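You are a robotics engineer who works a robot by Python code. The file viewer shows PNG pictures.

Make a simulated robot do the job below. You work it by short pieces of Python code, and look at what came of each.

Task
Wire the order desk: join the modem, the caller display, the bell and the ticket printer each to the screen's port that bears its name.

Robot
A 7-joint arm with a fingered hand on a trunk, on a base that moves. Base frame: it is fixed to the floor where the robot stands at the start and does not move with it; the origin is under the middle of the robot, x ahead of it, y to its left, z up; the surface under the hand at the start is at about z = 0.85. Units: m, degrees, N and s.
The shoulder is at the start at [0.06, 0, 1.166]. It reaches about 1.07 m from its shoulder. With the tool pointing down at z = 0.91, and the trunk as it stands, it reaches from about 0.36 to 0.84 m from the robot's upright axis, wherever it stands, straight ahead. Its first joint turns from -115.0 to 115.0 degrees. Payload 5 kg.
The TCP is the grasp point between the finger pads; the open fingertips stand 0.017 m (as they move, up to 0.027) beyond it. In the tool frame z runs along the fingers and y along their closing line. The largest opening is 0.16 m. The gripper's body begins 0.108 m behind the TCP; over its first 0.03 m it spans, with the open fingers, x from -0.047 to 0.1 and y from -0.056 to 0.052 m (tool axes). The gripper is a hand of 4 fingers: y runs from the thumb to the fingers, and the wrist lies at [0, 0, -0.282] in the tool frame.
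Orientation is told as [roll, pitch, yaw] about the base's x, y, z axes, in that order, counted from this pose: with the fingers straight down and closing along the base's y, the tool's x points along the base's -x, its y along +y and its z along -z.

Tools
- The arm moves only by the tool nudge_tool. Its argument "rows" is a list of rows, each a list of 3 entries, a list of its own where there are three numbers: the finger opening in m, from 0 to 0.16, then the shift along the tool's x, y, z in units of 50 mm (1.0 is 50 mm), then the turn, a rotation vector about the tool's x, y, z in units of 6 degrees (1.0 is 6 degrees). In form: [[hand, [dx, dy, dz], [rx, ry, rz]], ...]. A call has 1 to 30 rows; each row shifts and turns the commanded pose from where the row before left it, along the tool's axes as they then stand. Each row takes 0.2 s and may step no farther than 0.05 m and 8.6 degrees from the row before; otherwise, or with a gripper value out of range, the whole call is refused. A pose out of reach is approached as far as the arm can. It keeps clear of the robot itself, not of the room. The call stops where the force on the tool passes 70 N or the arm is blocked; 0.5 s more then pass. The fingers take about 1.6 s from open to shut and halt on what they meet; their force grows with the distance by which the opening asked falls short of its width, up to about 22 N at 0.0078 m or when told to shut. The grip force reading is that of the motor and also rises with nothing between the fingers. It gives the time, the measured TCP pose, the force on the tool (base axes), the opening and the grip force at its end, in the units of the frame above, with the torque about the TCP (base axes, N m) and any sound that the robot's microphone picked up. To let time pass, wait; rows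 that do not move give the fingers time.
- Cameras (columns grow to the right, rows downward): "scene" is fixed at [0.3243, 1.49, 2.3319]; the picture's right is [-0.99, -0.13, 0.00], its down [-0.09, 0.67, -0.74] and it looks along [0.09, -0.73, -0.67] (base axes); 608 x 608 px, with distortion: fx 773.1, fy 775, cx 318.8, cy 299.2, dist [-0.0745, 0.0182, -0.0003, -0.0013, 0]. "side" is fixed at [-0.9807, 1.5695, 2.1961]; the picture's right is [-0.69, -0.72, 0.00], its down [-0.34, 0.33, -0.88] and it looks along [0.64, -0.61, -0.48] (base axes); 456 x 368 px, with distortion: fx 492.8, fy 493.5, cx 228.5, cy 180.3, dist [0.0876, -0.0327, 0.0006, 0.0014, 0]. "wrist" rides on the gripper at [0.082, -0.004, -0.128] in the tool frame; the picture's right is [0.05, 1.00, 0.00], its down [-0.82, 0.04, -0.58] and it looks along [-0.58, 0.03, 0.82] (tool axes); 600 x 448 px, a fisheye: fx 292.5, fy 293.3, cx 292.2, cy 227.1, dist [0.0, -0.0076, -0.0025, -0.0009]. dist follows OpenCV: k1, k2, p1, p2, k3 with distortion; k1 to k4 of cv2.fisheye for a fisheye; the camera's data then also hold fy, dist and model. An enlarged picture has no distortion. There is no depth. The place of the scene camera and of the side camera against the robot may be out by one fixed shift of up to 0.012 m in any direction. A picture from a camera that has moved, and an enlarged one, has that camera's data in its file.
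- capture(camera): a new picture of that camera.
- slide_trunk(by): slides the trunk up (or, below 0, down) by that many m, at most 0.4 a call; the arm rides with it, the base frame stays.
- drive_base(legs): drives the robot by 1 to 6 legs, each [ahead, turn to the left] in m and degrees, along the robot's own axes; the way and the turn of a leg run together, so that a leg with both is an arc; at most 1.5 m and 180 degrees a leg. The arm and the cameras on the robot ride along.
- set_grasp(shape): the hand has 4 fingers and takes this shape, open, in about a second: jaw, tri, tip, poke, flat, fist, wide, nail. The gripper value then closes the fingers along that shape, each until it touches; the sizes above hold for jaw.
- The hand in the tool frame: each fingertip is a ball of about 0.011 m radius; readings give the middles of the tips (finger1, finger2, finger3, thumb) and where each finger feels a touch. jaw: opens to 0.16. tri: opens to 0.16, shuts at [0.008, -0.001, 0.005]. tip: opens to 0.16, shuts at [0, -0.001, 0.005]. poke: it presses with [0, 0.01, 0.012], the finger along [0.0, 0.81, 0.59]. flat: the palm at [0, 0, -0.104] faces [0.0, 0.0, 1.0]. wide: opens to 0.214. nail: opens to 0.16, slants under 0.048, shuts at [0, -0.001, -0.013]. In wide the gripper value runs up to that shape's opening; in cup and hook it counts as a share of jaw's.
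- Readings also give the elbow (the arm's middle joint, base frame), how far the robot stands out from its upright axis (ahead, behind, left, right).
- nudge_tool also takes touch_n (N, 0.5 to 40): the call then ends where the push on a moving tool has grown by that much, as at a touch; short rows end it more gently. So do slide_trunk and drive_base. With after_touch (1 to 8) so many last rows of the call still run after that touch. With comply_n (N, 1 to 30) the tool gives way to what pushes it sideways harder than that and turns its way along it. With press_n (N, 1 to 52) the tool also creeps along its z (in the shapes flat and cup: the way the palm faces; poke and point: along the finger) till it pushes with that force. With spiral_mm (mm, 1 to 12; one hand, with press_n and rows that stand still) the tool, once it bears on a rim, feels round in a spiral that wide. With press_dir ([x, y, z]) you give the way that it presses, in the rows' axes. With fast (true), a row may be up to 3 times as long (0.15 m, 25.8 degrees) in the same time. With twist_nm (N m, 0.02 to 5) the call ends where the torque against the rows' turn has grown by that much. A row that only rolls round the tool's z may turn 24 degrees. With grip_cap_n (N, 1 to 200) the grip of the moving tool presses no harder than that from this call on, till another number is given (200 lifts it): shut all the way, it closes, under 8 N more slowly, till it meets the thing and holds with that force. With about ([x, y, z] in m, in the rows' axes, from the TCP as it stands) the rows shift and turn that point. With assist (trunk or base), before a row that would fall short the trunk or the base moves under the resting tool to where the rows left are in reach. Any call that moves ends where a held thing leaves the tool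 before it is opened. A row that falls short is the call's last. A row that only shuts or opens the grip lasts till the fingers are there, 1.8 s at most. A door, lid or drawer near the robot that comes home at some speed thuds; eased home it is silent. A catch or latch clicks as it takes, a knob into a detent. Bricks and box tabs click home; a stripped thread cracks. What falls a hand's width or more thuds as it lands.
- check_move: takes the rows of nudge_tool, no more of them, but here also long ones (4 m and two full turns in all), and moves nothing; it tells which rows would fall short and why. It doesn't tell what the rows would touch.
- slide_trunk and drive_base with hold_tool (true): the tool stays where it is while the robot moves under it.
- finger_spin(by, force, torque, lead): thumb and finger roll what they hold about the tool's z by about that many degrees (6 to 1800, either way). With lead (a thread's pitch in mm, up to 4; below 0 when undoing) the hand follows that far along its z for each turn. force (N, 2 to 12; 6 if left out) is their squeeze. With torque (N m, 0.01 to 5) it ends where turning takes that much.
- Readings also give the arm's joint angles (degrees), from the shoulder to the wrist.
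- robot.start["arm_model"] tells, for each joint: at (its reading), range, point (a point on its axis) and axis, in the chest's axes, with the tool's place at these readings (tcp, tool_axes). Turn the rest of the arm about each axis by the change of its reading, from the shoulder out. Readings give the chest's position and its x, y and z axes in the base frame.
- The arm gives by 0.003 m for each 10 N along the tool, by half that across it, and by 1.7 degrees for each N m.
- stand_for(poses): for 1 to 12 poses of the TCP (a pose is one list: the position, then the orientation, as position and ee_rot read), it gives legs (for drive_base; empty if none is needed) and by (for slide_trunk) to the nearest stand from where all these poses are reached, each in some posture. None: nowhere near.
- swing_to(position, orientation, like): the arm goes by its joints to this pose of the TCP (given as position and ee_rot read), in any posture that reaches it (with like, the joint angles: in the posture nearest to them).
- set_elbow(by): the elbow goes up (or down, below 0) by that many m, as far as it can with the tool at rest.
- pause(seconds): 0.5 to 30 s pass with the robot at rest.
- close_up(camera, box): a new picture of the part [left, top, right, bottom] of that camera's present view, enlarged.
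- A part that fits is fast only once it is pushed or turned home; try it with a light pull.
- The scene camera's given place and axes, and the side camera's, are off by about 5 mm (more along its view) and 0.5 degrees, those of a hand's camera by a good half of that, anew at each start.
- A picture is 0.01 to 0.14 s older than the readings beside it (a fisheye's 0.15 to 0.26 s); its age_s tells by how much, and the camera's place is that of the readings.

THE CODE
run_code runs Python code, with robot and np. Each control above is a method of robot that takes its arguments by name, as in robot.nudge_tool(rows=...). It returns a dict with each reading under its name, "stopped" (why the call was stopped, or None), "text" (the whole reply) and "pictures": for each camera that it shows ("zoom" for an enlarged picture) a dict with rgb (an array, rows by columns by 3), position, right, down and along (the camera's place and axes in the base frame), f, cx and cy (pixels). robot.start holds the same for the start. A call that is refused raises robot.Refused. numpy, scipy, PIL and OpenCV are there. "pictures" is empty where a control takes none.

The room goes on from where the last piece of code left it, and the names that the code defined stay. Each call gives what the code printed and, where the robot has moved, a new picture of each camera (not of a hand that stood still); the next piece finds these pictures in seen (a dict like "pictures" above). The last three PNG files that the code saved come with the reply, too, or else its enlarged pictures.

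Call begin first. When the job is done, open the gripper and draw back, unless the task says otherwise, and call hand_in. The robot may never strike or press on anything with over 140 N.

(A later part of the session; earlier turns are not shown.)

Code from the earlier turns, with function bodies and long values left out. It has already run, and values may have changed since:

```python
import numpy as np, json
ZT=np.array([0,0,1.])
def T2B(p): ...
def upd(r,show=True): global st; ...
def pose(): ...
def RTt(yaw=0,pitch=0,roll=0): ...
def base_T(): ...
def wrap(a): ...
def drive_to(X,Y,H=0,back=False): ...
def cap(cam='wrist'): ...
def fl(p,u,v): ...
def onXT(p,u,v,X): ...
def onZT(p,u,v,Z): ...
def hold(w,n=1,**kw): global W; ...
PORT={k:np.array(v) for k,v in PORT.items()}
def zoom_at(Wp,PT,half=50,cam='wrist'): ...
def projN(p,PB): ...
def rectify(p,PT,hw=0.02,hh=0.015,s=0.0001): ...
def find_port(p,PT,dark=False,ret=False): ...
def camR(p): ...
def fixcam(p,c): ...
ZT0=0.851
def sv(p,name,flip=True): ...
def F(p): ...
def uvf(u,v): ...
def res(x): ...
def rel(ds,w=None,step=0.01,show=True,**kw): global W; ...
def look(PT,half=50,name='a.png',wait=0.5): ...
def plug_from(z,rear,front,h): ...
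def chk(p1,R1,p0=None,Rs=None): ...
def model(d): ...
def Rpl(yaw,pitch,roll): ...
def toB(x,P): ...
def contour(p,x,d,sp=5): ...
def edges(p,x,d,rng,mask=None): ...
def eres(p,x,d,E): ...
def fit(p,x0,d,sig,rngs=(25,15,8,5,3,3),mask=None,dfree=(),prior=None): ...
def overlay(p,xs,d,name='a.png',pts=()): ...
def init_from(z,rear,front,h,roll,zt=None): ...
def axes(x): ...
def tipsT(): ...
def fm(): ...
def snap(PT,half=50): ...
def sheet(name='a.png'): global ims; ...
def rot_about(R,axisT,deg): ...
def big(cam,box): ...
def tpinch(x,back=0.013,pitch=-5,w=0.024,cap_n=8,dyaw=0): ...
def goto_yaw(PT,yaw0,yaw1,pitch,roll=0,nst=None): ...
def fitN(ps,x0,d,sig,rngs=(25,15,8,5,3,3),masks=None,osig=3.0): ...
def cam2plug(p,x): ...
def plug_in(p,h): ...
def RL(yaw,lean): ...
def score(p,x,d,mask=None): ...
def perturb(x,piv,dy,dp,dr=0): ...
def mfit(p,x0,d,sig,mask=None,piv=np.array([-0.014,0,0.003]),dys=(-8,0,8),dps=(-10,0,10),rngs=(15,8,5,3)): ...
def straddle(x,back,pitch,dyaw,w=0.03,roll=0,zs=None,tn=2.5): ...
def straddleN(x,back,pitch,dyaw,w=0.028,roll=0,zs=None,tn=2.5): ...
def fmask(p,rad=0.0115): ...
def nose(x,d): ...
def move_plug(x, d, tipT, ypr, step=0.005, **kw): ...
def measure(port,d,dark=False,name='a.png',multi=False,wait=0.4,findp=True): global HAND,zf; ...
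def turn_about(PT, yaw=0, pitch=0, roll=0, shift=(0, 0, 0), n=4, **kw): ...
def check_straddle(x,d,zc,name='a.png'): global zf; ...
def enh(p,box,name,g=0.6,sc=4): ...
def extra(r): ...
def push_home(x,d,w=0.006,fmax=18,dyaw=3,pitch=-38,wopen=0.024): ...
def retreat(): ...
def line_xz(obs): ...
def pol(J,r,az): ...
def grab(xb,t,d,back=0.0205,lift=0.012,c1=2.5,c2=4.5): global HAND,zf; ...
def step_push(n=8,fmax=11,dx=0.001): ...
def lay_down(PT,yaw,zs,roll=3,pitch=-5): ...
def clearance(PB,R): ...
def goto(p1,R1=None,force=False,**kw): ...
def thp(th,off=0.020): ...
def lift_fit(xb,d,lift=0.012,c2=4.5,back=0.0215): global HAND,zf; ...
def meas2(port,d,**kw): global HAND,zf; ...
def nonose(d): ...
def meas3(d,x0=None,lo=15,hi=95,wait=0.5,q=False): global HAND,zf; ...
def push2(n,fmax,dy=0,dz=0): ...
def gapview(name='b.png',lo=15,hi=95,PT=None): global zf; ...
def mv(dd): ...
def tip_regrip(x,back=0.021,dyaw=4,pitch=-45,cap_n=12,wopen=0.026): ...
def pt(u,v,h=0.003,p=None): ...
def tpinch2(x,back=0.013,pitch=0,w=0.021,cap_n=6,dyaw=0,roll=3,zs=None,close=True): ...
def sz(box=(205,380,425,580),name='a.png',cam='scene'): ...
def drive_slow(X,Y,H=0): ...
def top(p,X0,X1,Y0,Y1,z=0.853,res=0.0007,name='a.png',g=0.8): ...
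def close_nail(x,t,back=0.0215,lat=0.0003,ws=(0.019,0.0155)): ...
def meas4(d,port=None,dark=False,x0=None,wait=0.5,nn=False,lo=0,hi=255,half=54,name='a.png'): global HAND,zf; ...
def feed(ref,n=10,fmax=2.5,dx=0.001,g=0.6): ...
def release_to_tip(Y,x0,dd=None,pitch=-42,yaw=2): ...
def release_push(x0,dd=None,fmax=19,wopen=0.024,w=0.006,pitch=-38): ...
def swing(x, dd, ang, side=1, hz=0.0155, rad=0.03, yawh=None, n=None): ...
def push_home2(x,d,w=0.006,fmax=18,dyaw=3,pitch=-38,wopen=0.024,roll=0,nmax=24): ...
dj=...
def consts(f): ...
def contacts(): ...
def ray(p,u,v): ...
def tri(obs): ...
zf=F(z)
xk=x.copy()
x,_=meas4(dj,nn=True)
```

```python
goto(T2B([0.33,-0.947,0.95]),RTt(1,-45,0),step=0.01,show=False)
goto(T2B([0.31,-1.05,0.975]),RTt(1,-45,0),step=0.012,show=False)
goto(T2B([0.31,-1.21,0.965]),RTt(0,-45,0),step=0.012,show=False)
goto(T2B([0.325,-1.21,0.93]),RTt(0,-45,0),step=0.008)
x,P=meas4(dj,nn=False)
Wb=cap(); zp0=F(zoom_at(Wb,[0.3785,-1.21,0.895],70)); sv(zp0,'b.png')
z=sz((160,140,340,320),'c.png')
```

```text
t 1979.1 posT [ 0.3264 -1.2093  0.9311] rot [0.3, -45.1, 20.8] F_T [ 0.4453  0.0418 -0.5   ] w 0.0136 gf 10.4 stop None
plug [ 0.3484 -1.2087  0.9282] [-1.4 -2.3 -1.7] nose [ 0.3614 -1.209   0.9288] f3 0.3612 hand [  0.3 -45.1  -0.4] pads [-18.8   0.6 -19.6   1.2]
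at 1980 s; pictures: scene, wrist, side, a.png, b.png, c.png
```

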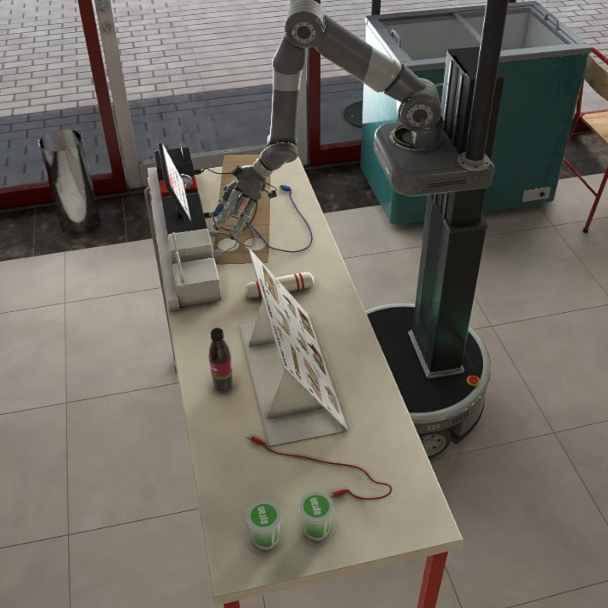

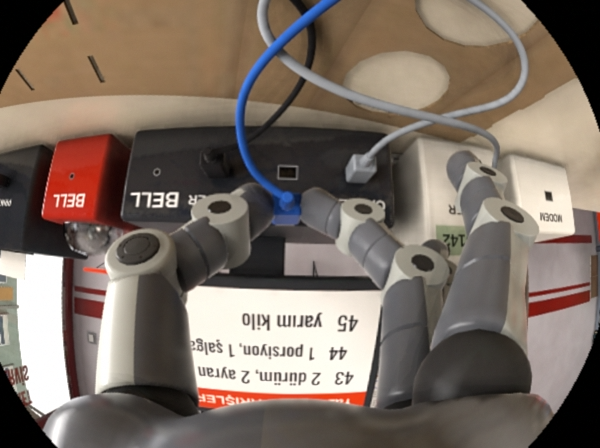

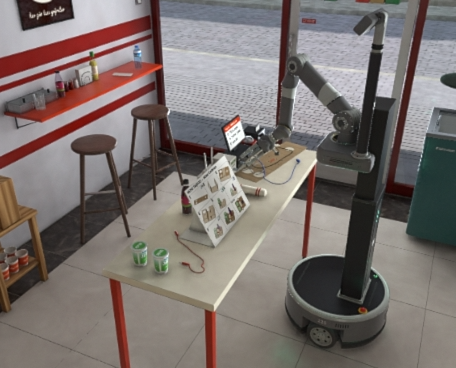

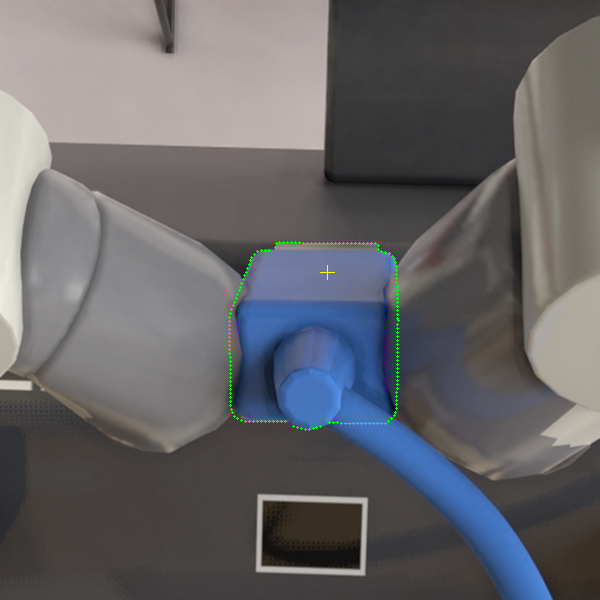

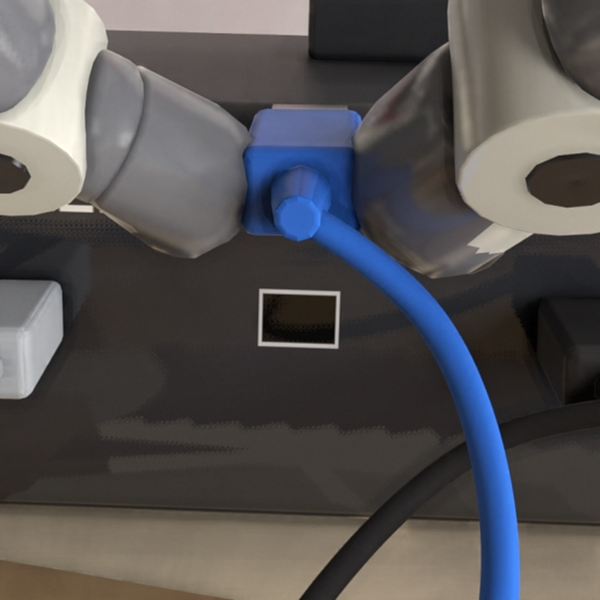

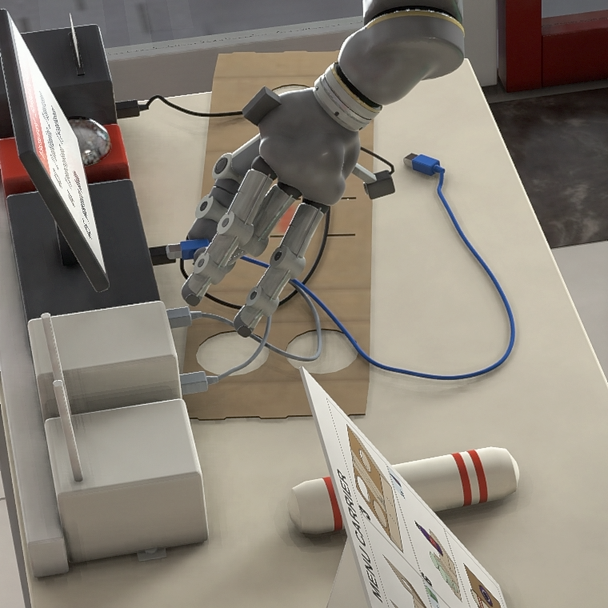

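```python
for X in (0.376,0.3785,0.381):
    c=[onXT(zf,*uvf(*q),X) for q in [(257,493),(368,496),(256,573),(366,576)]]
    print(X,np.mean(c,0),np.round([c[0][1]-c[1][1],c[2][1]-c[3][1],c[0][2]-c[2][2],c[1][2]-c[3][2]],5))
print(find_port(zp0,[0.3785,-1.21,0.89],ret=True))
for q in [(5,505),(300,513),(595,523)]: print(onZT(zp0,*uvf(*q),ZT0))
```

```text
0.376 [ 0.376  -1.2082  0.8914] [0.0143 0.0143 0.0108 0.0108]
0.3785 [ 0.3785 -1.2082  0.8904] [0.0145 0.0144 0.011  0.011 ]
0.381 [ 0.381  -1.2082  0.8895] [0.0146 0.0146 0.0111 0.0111]
(array([300.6166, 280.6777]), array([ 0.3785, -1.2082,  0.8904]), ((141.50799560546875, 115.75780487060547), (107.16246795654297, 144.06570434570312), 89.39690399169922))
[ 0.38   -1.1548  0.851 ]
[ 0.3822 -1.2097  0.851 ]
[ 0.3837 -1.2648  0.851 ]
at 1980 s; pictures: none, as the robot has not moved
```

```python
PORT['sM']=np.array([0.377,-1.2082,0.891])
move_plug(x,dj,[0.364,-1.2082,0.912],(1,0,0),touch_n=3)
x,_=meas4(dj,name='b.png')
r=move_plug(x,dj,[0.365,-1.2082,0.891],(1,0,0),step=0.003,touch_n=3); print(contacts())
x,_=meas4(dj)
```

```text
t 1980.9 posT [ 0.3275 -1.2106  0.9149] rot [2.2, -42.5, 21.7] F_T [0.5119 0.7668 0.1   ] w 0.0136 gf 11.0 stop None
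plug [ 0.3523 -1.2094  0.9113] [ 0.9  0.2 -0.3] nose [ 0.3653 -1.2092  0.9113] f3 0.3595 hand [  2.3 -42.5   0.5] pads [-21.5   0.3 -22.4   1. ]
t 1983.3 posT [ 0.3283 -1.2093  0.8954] rot [2.8, -42.8, 21.2] F_T [ 0.2226  0.0209 -0.5   ] w 0.0136 gf 10.6 stop None
[None, array([ 0.3318, -1.201 ,  0.8911]), None, array([ 0.331 , -1.2171,  0.8919])]
plug [ 0.3519 -1.2101  0.8912] [1.  0.1 0.2] nose [ 0.3649 -1.2098  0.8912] f3 0.3606 hand [  2.8 -42.8  -0.1] pads [-20.4   1.  -21.4   1.8]
at 1984 s; pictures: scene, wrist, side, b.png, a.png
```

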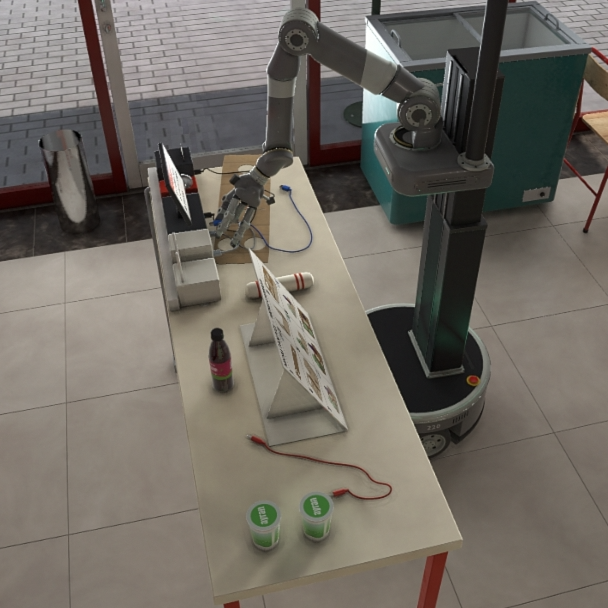

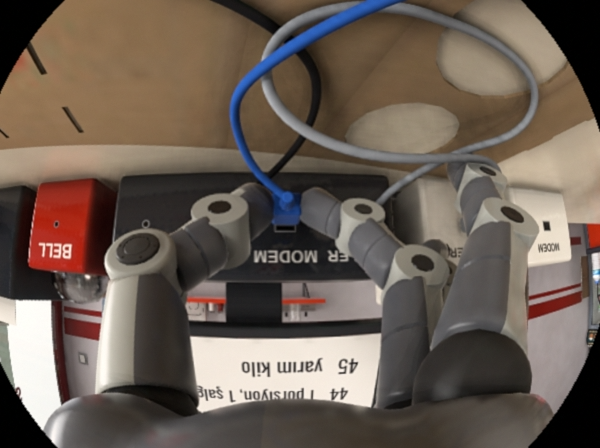

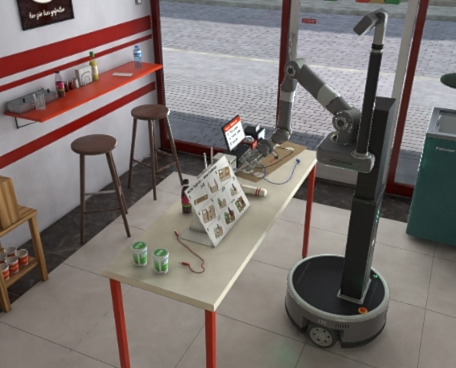

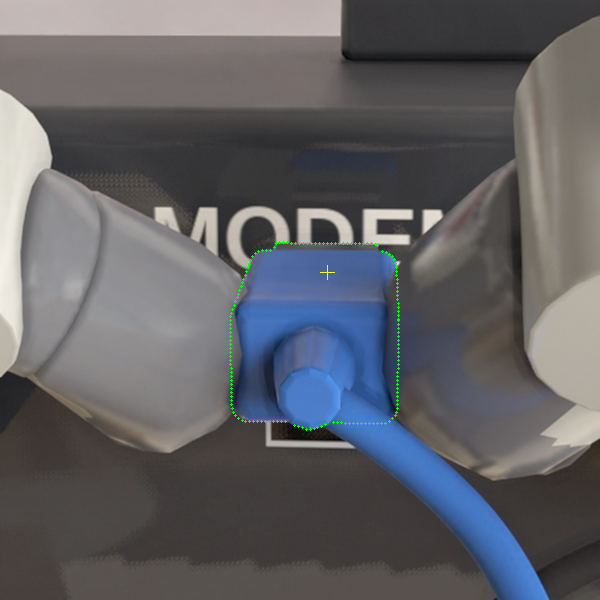

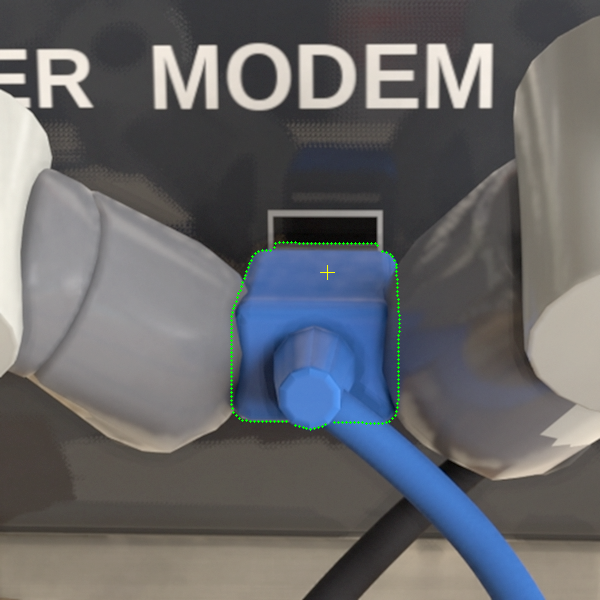

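```python
c=[onXT(zf,*uvf(*q),0.377) for q in [(268,210),(383,210)]]; P=np.mean(c,0)-[0,0,0.0053]; print(P,c[0]-c[1]); e=P-nose(x,dj); print(e)
mv([0.004,e[1],e[2]]); mv([0.003,0,0])
x,_=meas4(dj)
```

```text
[ 0.377  -1.2091  0.8909] [ 0.      0.0142 -0.0001]
[ 0.0121  0.0008 -0.0003]
   [ 0.3327 -1.2088  0.8939] [-0.1 -0.8  0.5] w 0.0136 [ 0.3363 -1.2006  0.8896] [ 0.3359 -1.2167  0.89  ]  []
   [ 0.3352 -1.2083  0.8944] [-0.7 -0.9  0.9] w 0.0136 [ 0.3394 -1.2     0.8905] [ 0.3382 -1.2165  0.8915]  []
plug [ 0.3586 -1.2065  0.8908] [ 0.6  0.1 -0.2] nose [ 0.3716 -1.2064  0.8908] f3 0.3673 hand [  2.8 -42.8   0. ] pads [-20.3   0.6 -21.1   1.1]
at 1987 s; pictures: scene, wrist, side, a.png
```

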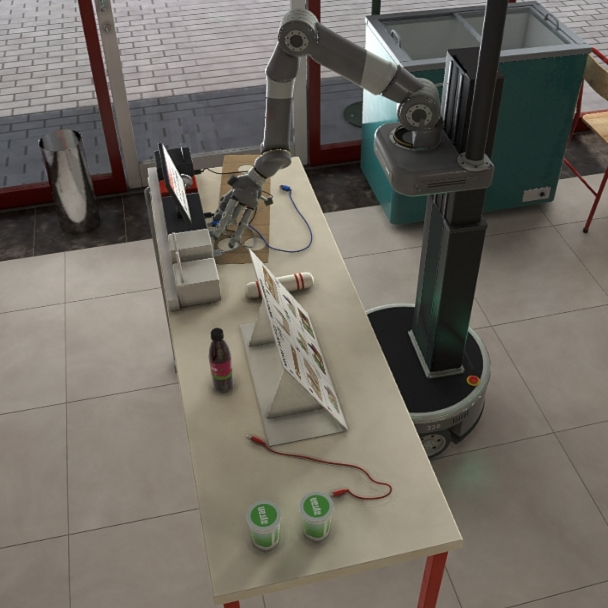

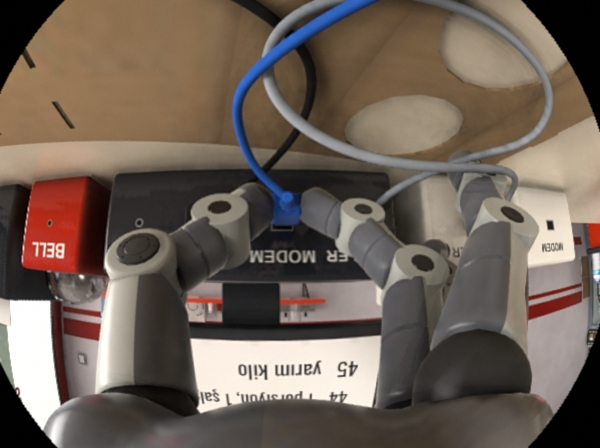

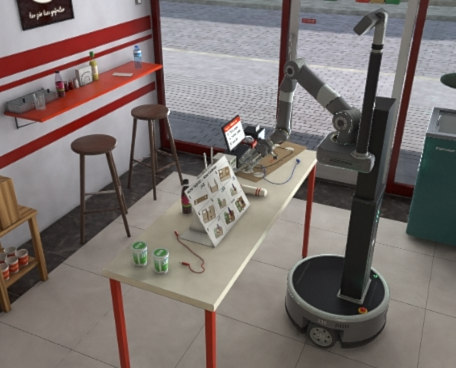

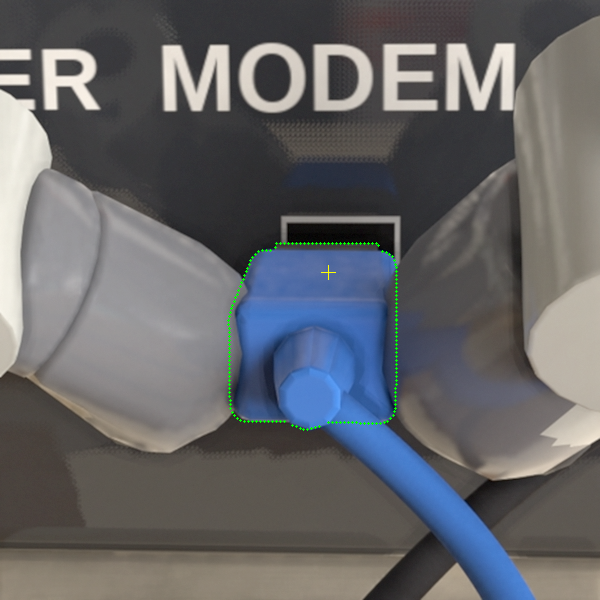

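```python
c=[onXT(zf,*uvf(*q),0.377) for q in [(281,215),(401,215)]]; P=np.mean(c,0)-[0,0,0.0053]; print(P,c[0]-c[1]); e=P-nose(x,dj); print(e)
mv([0.001,e[1],e[2]])
x,_=meas4(dj)
```

```text
[ 0.377  -1.2076  0.8912] [ 0.      0.0143 -0.0002]
[ 0.0054 -0.0013  0.0004]
   [ 0.3368 -1.2091  0.8955] [ 0.5 -0.5 -0.5] w 0.0136 [ 0.3405 -1.201   0.891 ] [ 0.3403 -1.2163  0.8921]  []
plug [ 0.3599 -1.2093  0.891 ] [1.1 0.1 0. ] nose [ 0.3729 -1.2091  0.891 ] f3 0.3689 hand [  2.8 -42.8   0. ] pads [-19.8   1.4 -20.9   2. ]
at 1988 s; pictures: scene, wrist, side, a.png
```

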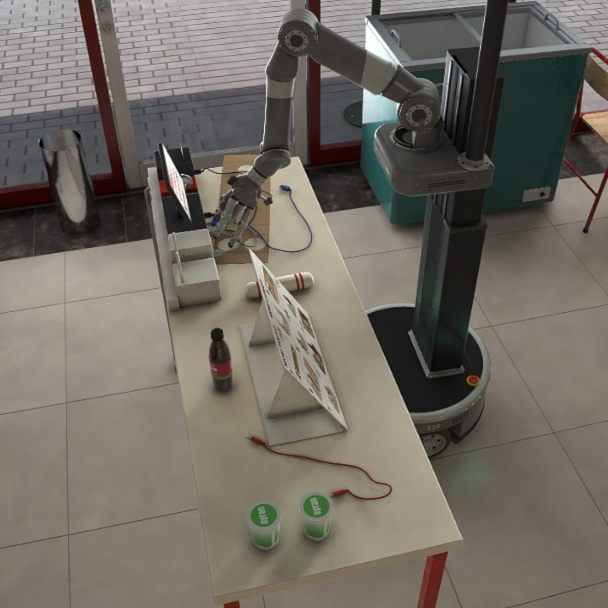

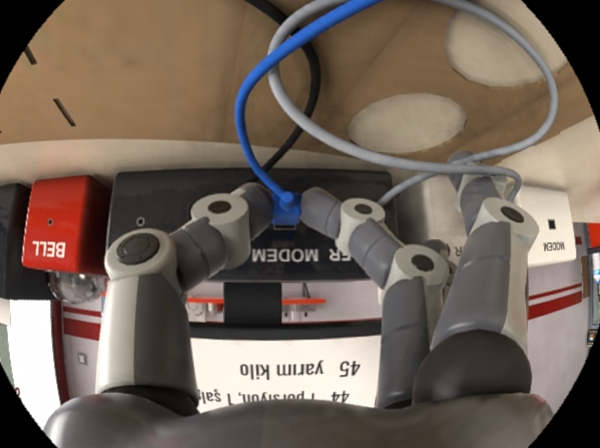

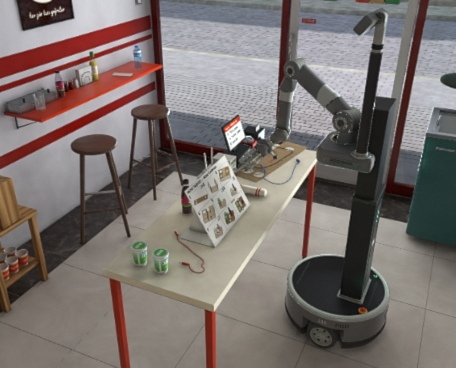

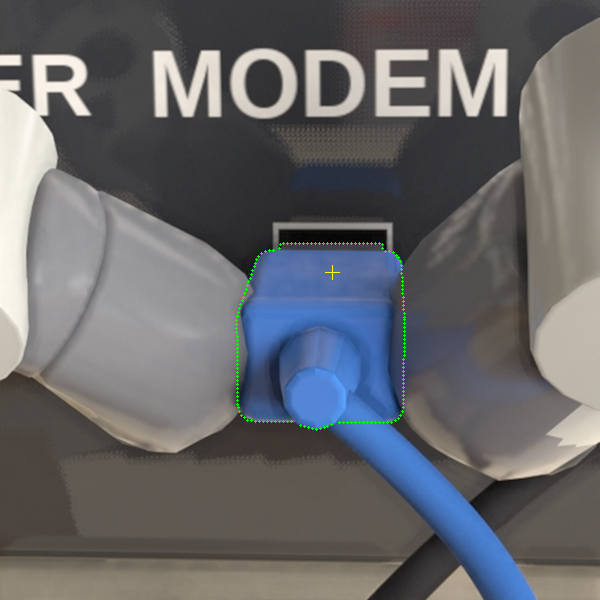

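```python
for i in range(16):
    f=mv([0.001,0,0])
    if f[0]<-6 or contacts()[2] is not None: break
x,_=meas4(dj,nn=True)
```

```text
[ 0.3372 -1.2091  0.8941] [ 0.3 -0.4 -0.4] w 0.0136 [ 0.3408 -1.2008  0.8894] [ 0.34   -1.2167  0.8912]  []
   [ 0.3382 -1.2088  0.896 ] [ 0.1 -0.5  1. ] w 0.0136 [ 0.342  -1.2006  0.892 ] [ 0.3417 -1.2163  0.8921]  []
   [ 0.339  -1.2101  0.8962] [-0.6 -0.4 -0.2] w 0.0136 [ 0.3425 -1.2018  0.8925] [ 0.3423 -1.2187  0.8936]  []
   [ 0.3413 -1.2096  0.8943] [ 0.3  0.3 -0.1] w 0.0136 [ 0.3455 -1.2015  0.8906] [ 0.3442 -1.2177  0.8907]  []
   [ 0.3414 -1.2093  0.8949] [ 0.2 -0.3  0.4] w 0.0136 [ 0.3446 -1.2005  0.8905] [ 0.3435 -1.2166  0.8919]  []
   [ 0.342  -1.2092  0.8946] [ 0.4 -0.1  0.7] w 0.0136 [ 0.3461 -1.2015  0.8903] [ 0.3445 -1.2172  0.8912]  []
   [ 0.3419 -1.2093  0.8946] [-1.3  0.9  0.4] w 0.0136 [ 0.3464 -1.2004  0.8905] [ 0.3442 -1.2173  0.8922]  []
   [ 0.3434 -1.2086  0.8935] [-2.3  1.   0.1] w 0.0136 [ 0.3473 -1.2005  0.8896] [ 0.3455 -1.2166  0.8904]  []
   [ 0.3443 -1.2102  0.894 ] [-3.5 -0.   1.2] w 0.0136 [ 0.3476 -1.2017  0.8898] [ 0.3481 -1.218   0.8904]  []
   [ 0.3443 -1.2102  0.894 ] [-5.2 -0.   0.2] w 0.0136 [ 0.3474 -1.2015  0.8901] [ 0.3479 -1.2178  0.8904]  []
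   [ 0.3452 -1.2096  0.8953] [-4.9 -0.6 -0.1] w 0.0137 [ 0.3487 -1.2012  0.8911] [ 0.3484 -1.2175  0.8916] F3 []
plug [ 0.3699 -1.2098  0.8903] [ 1.5  0.8 -0.6] nose [ 0.3829 -1.2095  0.8901] f3 0.3772 hand [  2.9 -42.7   0. ] pads [-21.4   1.9 -22.6   2.1]
at 2000 s; pictures: scene, wrist, side, a.png
```

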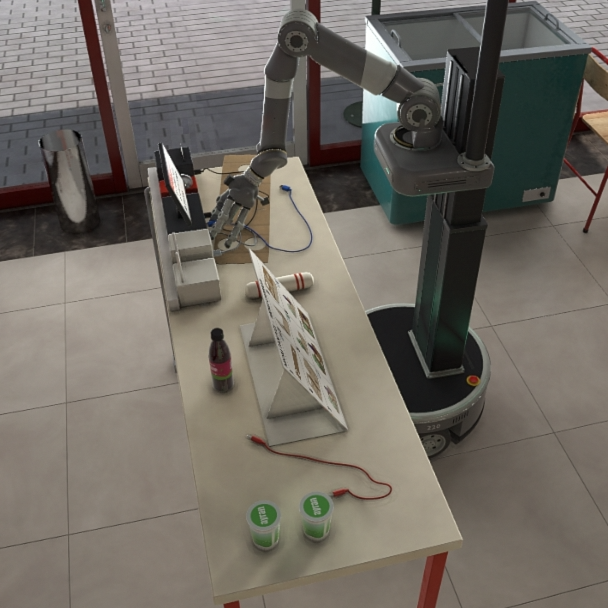

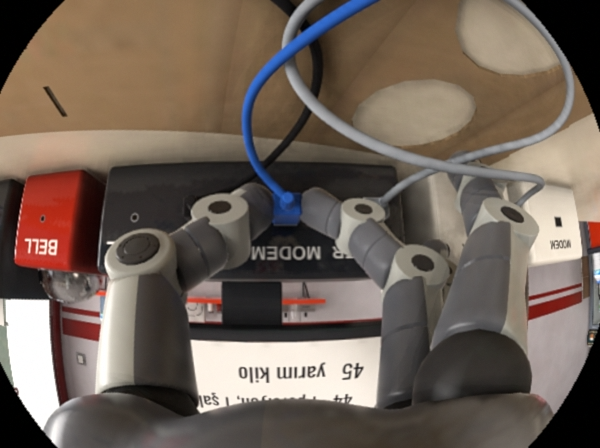

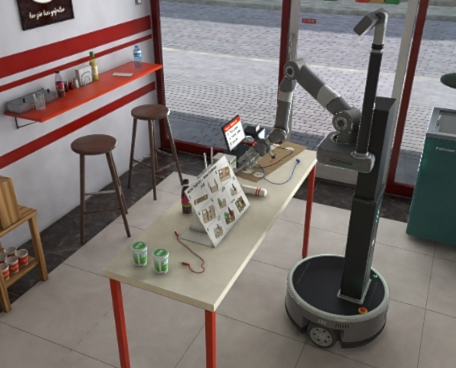

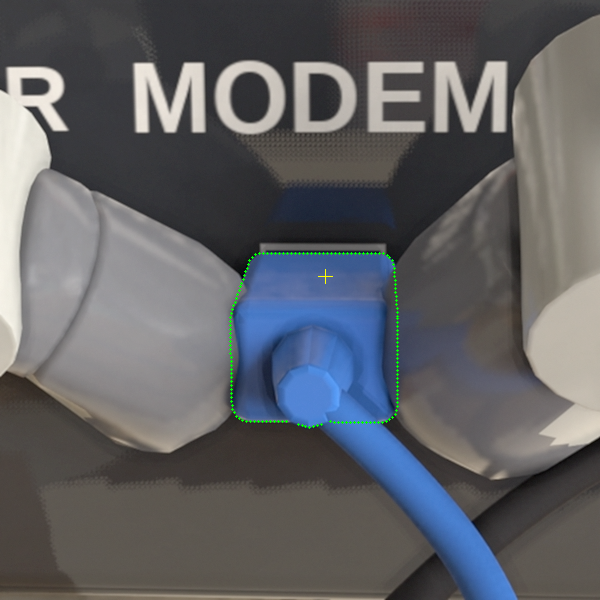

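```python
mv([-0.002,0,0]); hold(0.022,2,grip_cap_n=200); rel([-0.008,0,0.016],show=False)
x,_=meas4(dj,nn=True,x0=x,name='c.png')
push_home2(x,dj,w=0.006,fmax=17,dyaw=3,pitch=-42,wopen=0.022)
x,_=meas4(dj,nn=True,x0=x+[0.007,0,0,0,0,0])
```

```text
[ 0.3448 -1.2093  0.8952] [1.6 0.5 0. ] w 0.0136 [ 0.3492 -1.2012  0.8908] [ 0.3481 -1.2173  0.8919]  []
plug [ 0.3699 -1.208   0.8922] [ 4.4 -7.5  0.6] nose [ 0.3828 -1.2071  0.8939] f3 0.3545 hand [  2.9 -42.6  -0.1] pads [-24.9  18.  -28.7  19.5]
t 2005.3 posT [ 0.3314 -1.2105  0.8906] rot [-0.4, -41.9, 24.1] F_T [-0.1141  0.2588  0.3   ] w 0.021 gf 0.1 stop None
None
0.0073 [None, [-0.0039, 0.0015, 0.0031], None, [-0.0042, -0.005, 0.0021]]
t 2007.9 posT [ 0.3317 -1.2104  0.8906] rot [-0.4, -41.9, 24.1] F_T [-0.9419 -0.4927 -0.1   ] w 0.0047 gf 2.2 stop stopped in row 4: the force on the tool changed by as much as was asked; the commanded pose now lies on the row's line, as far along as the tool got
[None, [-0.0043, 0.0002, 0.0032], None, [-0.0032, -0.0044, 0.0021]] []
   [ 0.33   -1.2107  0.8905] [-1.9 -0.   0. ] w 0.0036 [ 0.34   -1.2046  0.8878] None  []
   [ 0.3301 -1.2102  0.8904] [-2.7 -1.   0.6] w 0.0036 [ 0.3399 -1.2038  0.8881] [ 0.341  -1.2168  0.8882]  []
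   [ 0.3324 -1.21    0.8909] [-3.6  0.6  0.3] w 0.0036 [ 0.343  -1.2043  0.8873] [ 0.3426 -1.2169  0.8892]  []
   [ 0.3341 -1.2115  0.8892] [-4.6  0.6 -0.4] w 0.0035 [ 0.3449 -1.2043  0.8854] [ 0.3451 -1.2185  0.8876]  []
   [ 0.3328 -1.2108  0.89  ] [-5.5 -1.   1.2] w 0.0035 [ 0.3437 -1.2032  0.8862] [ 0.3441 -1.2181  0.8883]  []
   [ 0.3328 -1.2108  0.89  ] [-5.8  1.2  0.3] w 0.0035 [ 0.343  -1.2034  0.8865] [ 0.3445 -1.218   0.8881]  []
   [ 0.3353 -1.2101  0.8884] [-8.1  0.2  0. ] w 0.0037 [ 0.3468 -1.2024  0.8838] [ 0.347  -1.2175  0.886 ]  []
   [ 0.3354 -1.21    0.8887] [-8.7 -0.1 -0.6] w 0.0037 [ 0.3475 -1.2016  0.8839] [ 0.3474 -1.2179  0.8863]  []
   [ 0.3349 -1.2102  0.8896] [-9.6  1.6 -0.1] w 0.0037 [ 0.3462 -1.2034  0.8856] [ 0.3474 -1.217   0.8869]  []
   [ 0.3354 -1.2101  0.8898] [-9.9  0.7 -0.1] w 0.0038 [ 0.3467 -1.2017  0.8857] [ 0.3477 -1.2177  0.8866]  []
   [ 0.3359 -1.2111  0.8878] [-10.    0.7  -0.7] w 0.0038 [ 0.3471 -1.2034  0.8834] [ 0.3481 -1.2183  0.8854]  []
   [ 0.3364 -1.2112  0.8878] [-11.9   0.6   0. ] w 0.0041 [ 0.3468 -1.2037  0.8841] [ 0.3482 -1.2185  0.8852]  []
   [ 0.3358 -1.2105  0.8878] [-12.9   0.8   0.2] w 0.0041 [ 0.347  -1.2017  0.884 ] [ 0.3475 -1.2178  0.8852]  []
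   [ 0.3392 -1.2097  0.8876] [-10.2  -0.   -0.3] w 0.0041 [ 0.3506 -1.2019  0.884 ] [ 0.3511 -1.2163  0.8846]  ['heard: snap']
   [ 0.3397 -1.2097  0.8877] [-9.4  0.3  0.6] w 0.0041 [ 0.351  -1.2009  0.8842] [ 0.3522 -1.2166  0.8849]  []
   [ 0.3401 -1.2093  0.8885] [-10.3   0.3  -0.5] w 0.0041 [ 0.3512 -1.2012  0.8844] [ 0.3527 -1.2172  0.8858]  []
   [ 0.3405 -1.2093  0.8883] [-11.4   1.8   0. ] w 0.0043 [ 0.3516 -1.2012  0.8846] [ 0.3525 -1.2168  0.8855]  []
   [ 0.3416 -1.2104  0.8876] [-13.5   2.3   0.3] w 0.0046 [ 0.3528 -1.2014  0.8837] [ 0.3529 -1.2175  0.8848]  []
   [ 0.3418 -1.21    0.8875] [-14.1   0.9  -1.4] w 0.0046 [ 0.3528 -1.2017  0.8836] [ 0.353  -1.2179  0.8852]  []
   [ 0.342  -1.2104  0.8873] [-17.5   1.2   0.7] w 0.0049 [ 0.3525 -1.2018  0.8829] [ 0.3527 -1.2172  0.8838]  []
plug [ 0.376  -1.2093  0.8908] [-0.  -1.9 -1.2] nose [ 0.389  -1.2093  0.8913] f3 0.3612 hand [ -0.2 -41.4   3.1] pads [-31.   -6.9 -30.   -5.8]
at 2027 s; pictures: scene, wrist, side, c.png, a.png
```

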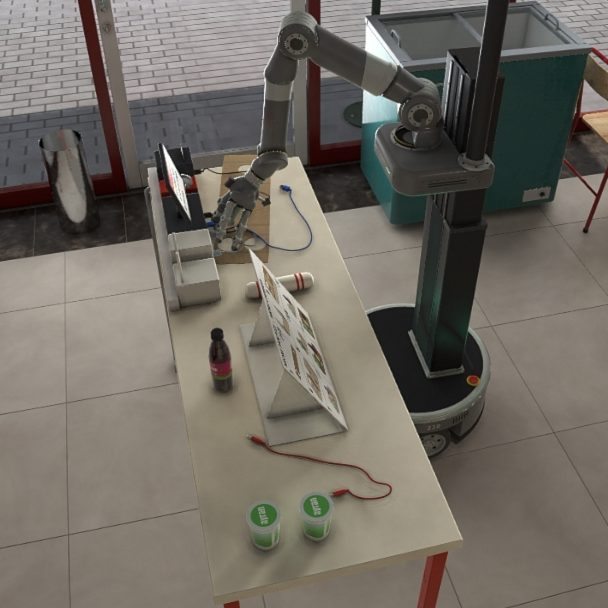

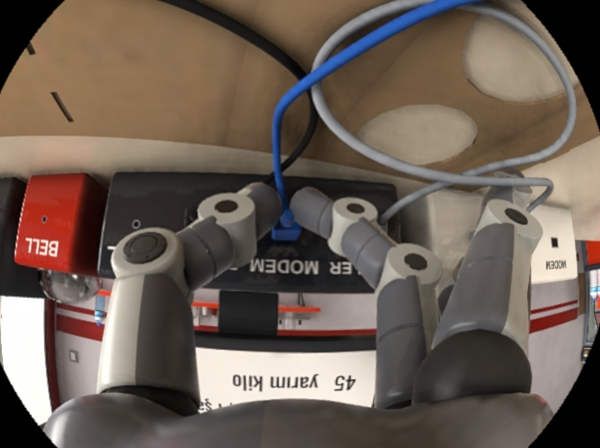

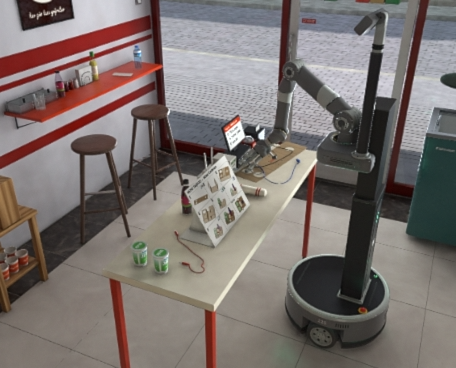

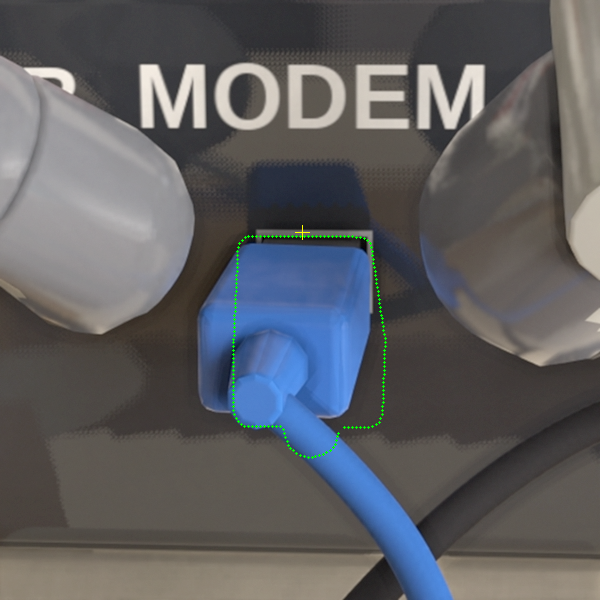

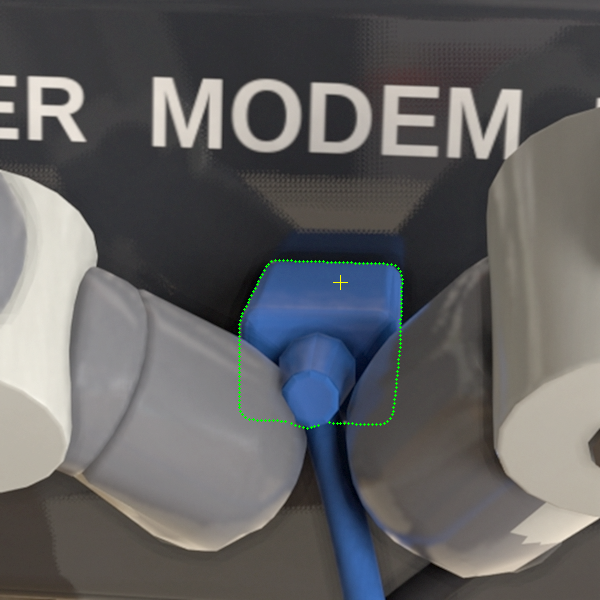

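```python
rel([-0.005,0,0],step=0.002,show=False); hold(0.022,2); rel([-0.003,0,0.03],step=0.005)
goto(T2B([0.325,-1.21,0.97]),RTt(2,-30,0),step=0.01,astep=4)
goto(T2B([0.32,-1.21,0.97]),RTt(0,-5,0),step=0.01,astep=4)
z=look([0.37,-1.21,0.89],90,name='a.png')
z=sz((160,140,340,320),'c.png')
```

```text
t 2031.9 posT [ 0.3408 -1.2115  0.9189] rot [-0.4, -42.2, 24.2] F_T [ 0.7498  1.1035 -0.6   ] w 0.0222 gf 0.1 stop None
t 2033.6 posT [ 0.3242 -1.2088  0.9707] rot [-0.3, -30.0, 23.7] F_T [-0.8905 -0.0836 -0.2   ] w 0.0222 gf 0.1 stop None
t 2035.5 posT [ 0.3222 -1.211   0.9697] rot [0.3, -4.8, 21.1] F_T [0.0153 0.3159 0.    ] w 0.0222 gf 0.1 stop None
at 2036 s; pictures: scene, wrist, side, a.png, c.png
```

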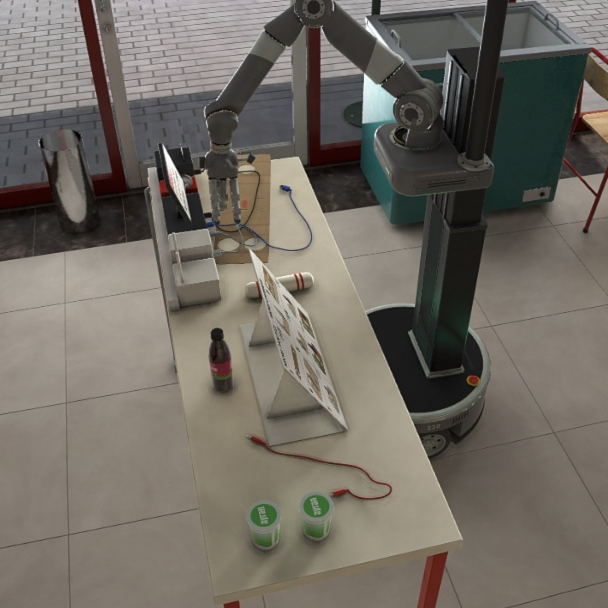

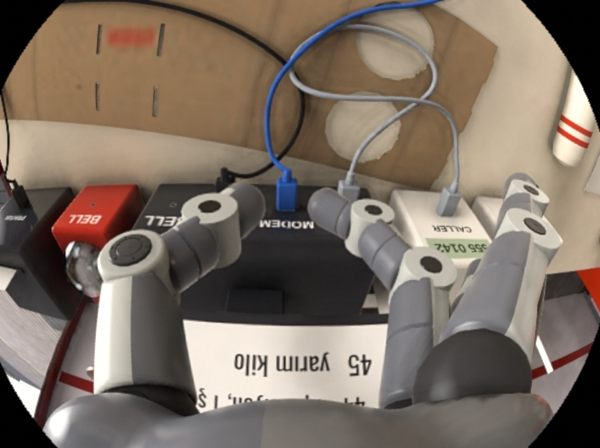

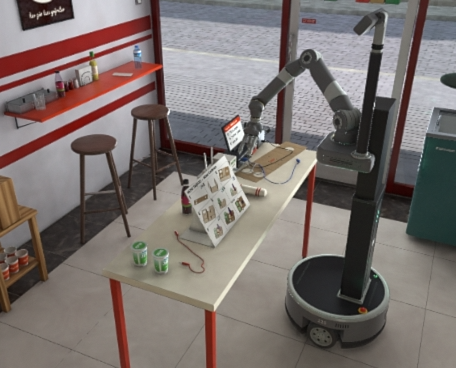

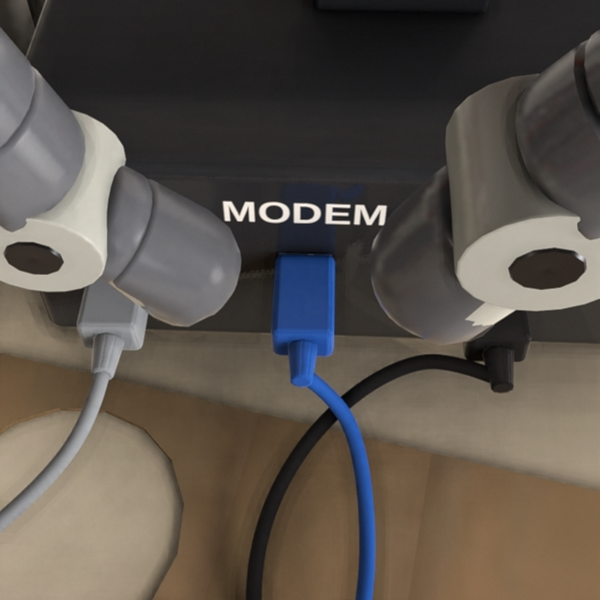

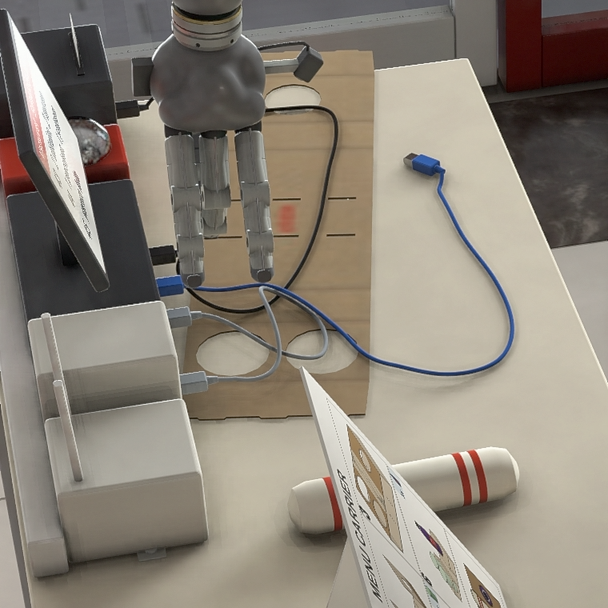

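```python
pa=onZT(z,420,162,ZT0+0.008); print(pa)
goto(T2B([0.20,-1.28,1.02]),RTt(-20,-2,3),step=0.03,show=False)
upd(robot.set_grasp(shape='nail'),False); W=0.16; hold(0.028,3)
goto(T2B([pa[0],pa[1],0.90]),RTt(-40,-2,3),step=0.025)
z=look([pa[0],pa[1],0.857],55,name='a.png'); zf=F(z)
```

```text
[ 0.0965 -1.3735  0.859 ]
t 2043.3 posT [ 0.0987 -1.3719  0.898 ] rot [2.9, -2.1, -18.8] F_T [ 0.1712 -0.3882  0.1   ] w 0.0298 gf 0.0 stop None
at 2044 s; pictures: scene, wrist, side, a.png
```

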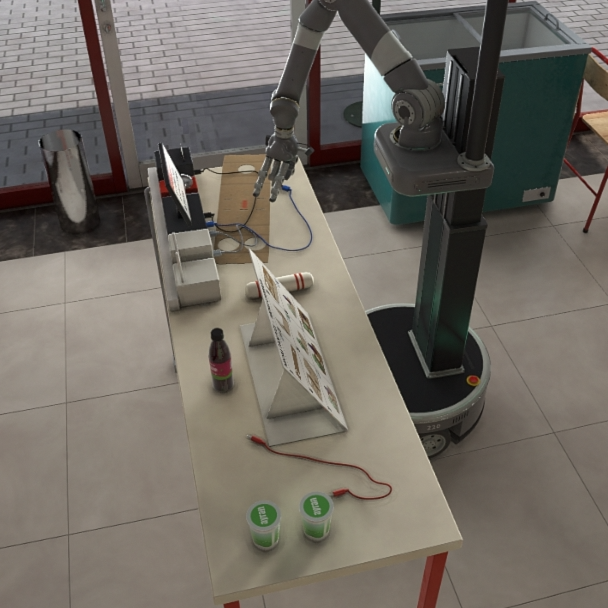

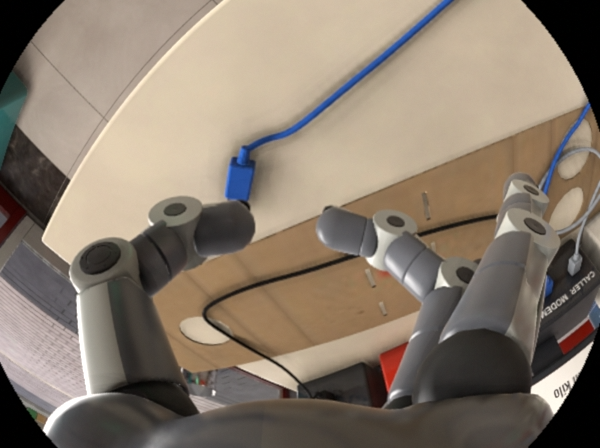

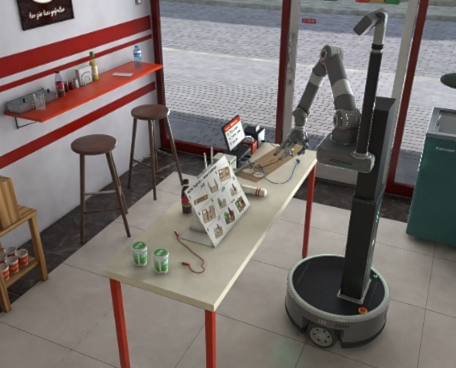

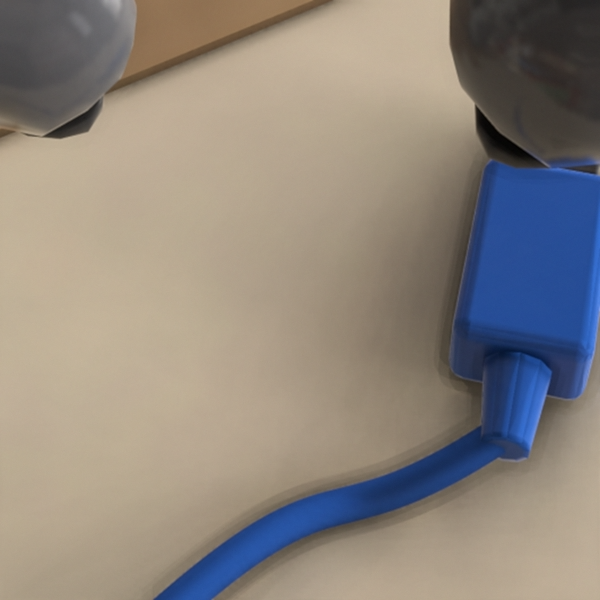

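```python
xA=init_from(zf,(523,337),(548,168),0.0115,0); print(xA)
a,n=axes(xA)
goto(T2B(xA[:3]-a*0.018+ZT*0.028),RTt(xA[3],-2,3),step=0.02,show=False)
z=look(xA[:3]-a*0.012,50); zf=F(z)
xA,_=fit(zf,xA,dj,[.005,.005,.0005,8,3,5],rngs=(25,15,8,5,3),mask=fmask(zf)); overlay(zf,[xA],dj,'c.png')
straddleN(xA,0.018,-2,1,roll=4,tn=2)
xA,t=check_straddle(xA,dj,ZT0+0.0058,name='b.png')
```

```text
[  0.0912  -1.4048   0.8568 -50.3588   0.       0.    ]
fit [ 0.0907 -1.4046  0.8563] [-50.8   6.2  -0.6] n 202 med 0.39 {}
t 2050.3 posT [ 0.081  -1.3909  0.8501] rot [3.9, -1.9, -28.3] F_T [-0.586   0.9781  1.8   ] w 0.0292 gf 0.0 stop stopped in row 13: the force on the tool changed by as much as was asked; the commanded pose now lies on the row's line, as far along as the tool got
[None, None, None, [0.0, -0.0271, -0.0017]]
fit [ 0.0909 -1.404   0.857 ] [-51.2   5.1  -0.8] n 232 med 0.5 {}
tips in plug yaw frame [-0.0175  0.0239  0.0068] [-0.0157 -0.0284  0.0055] mid [-0.0166 -0.0022  0.0062]
at 2051 s; pictures: scene, wrist, side, a.png, c.png, b.png
```

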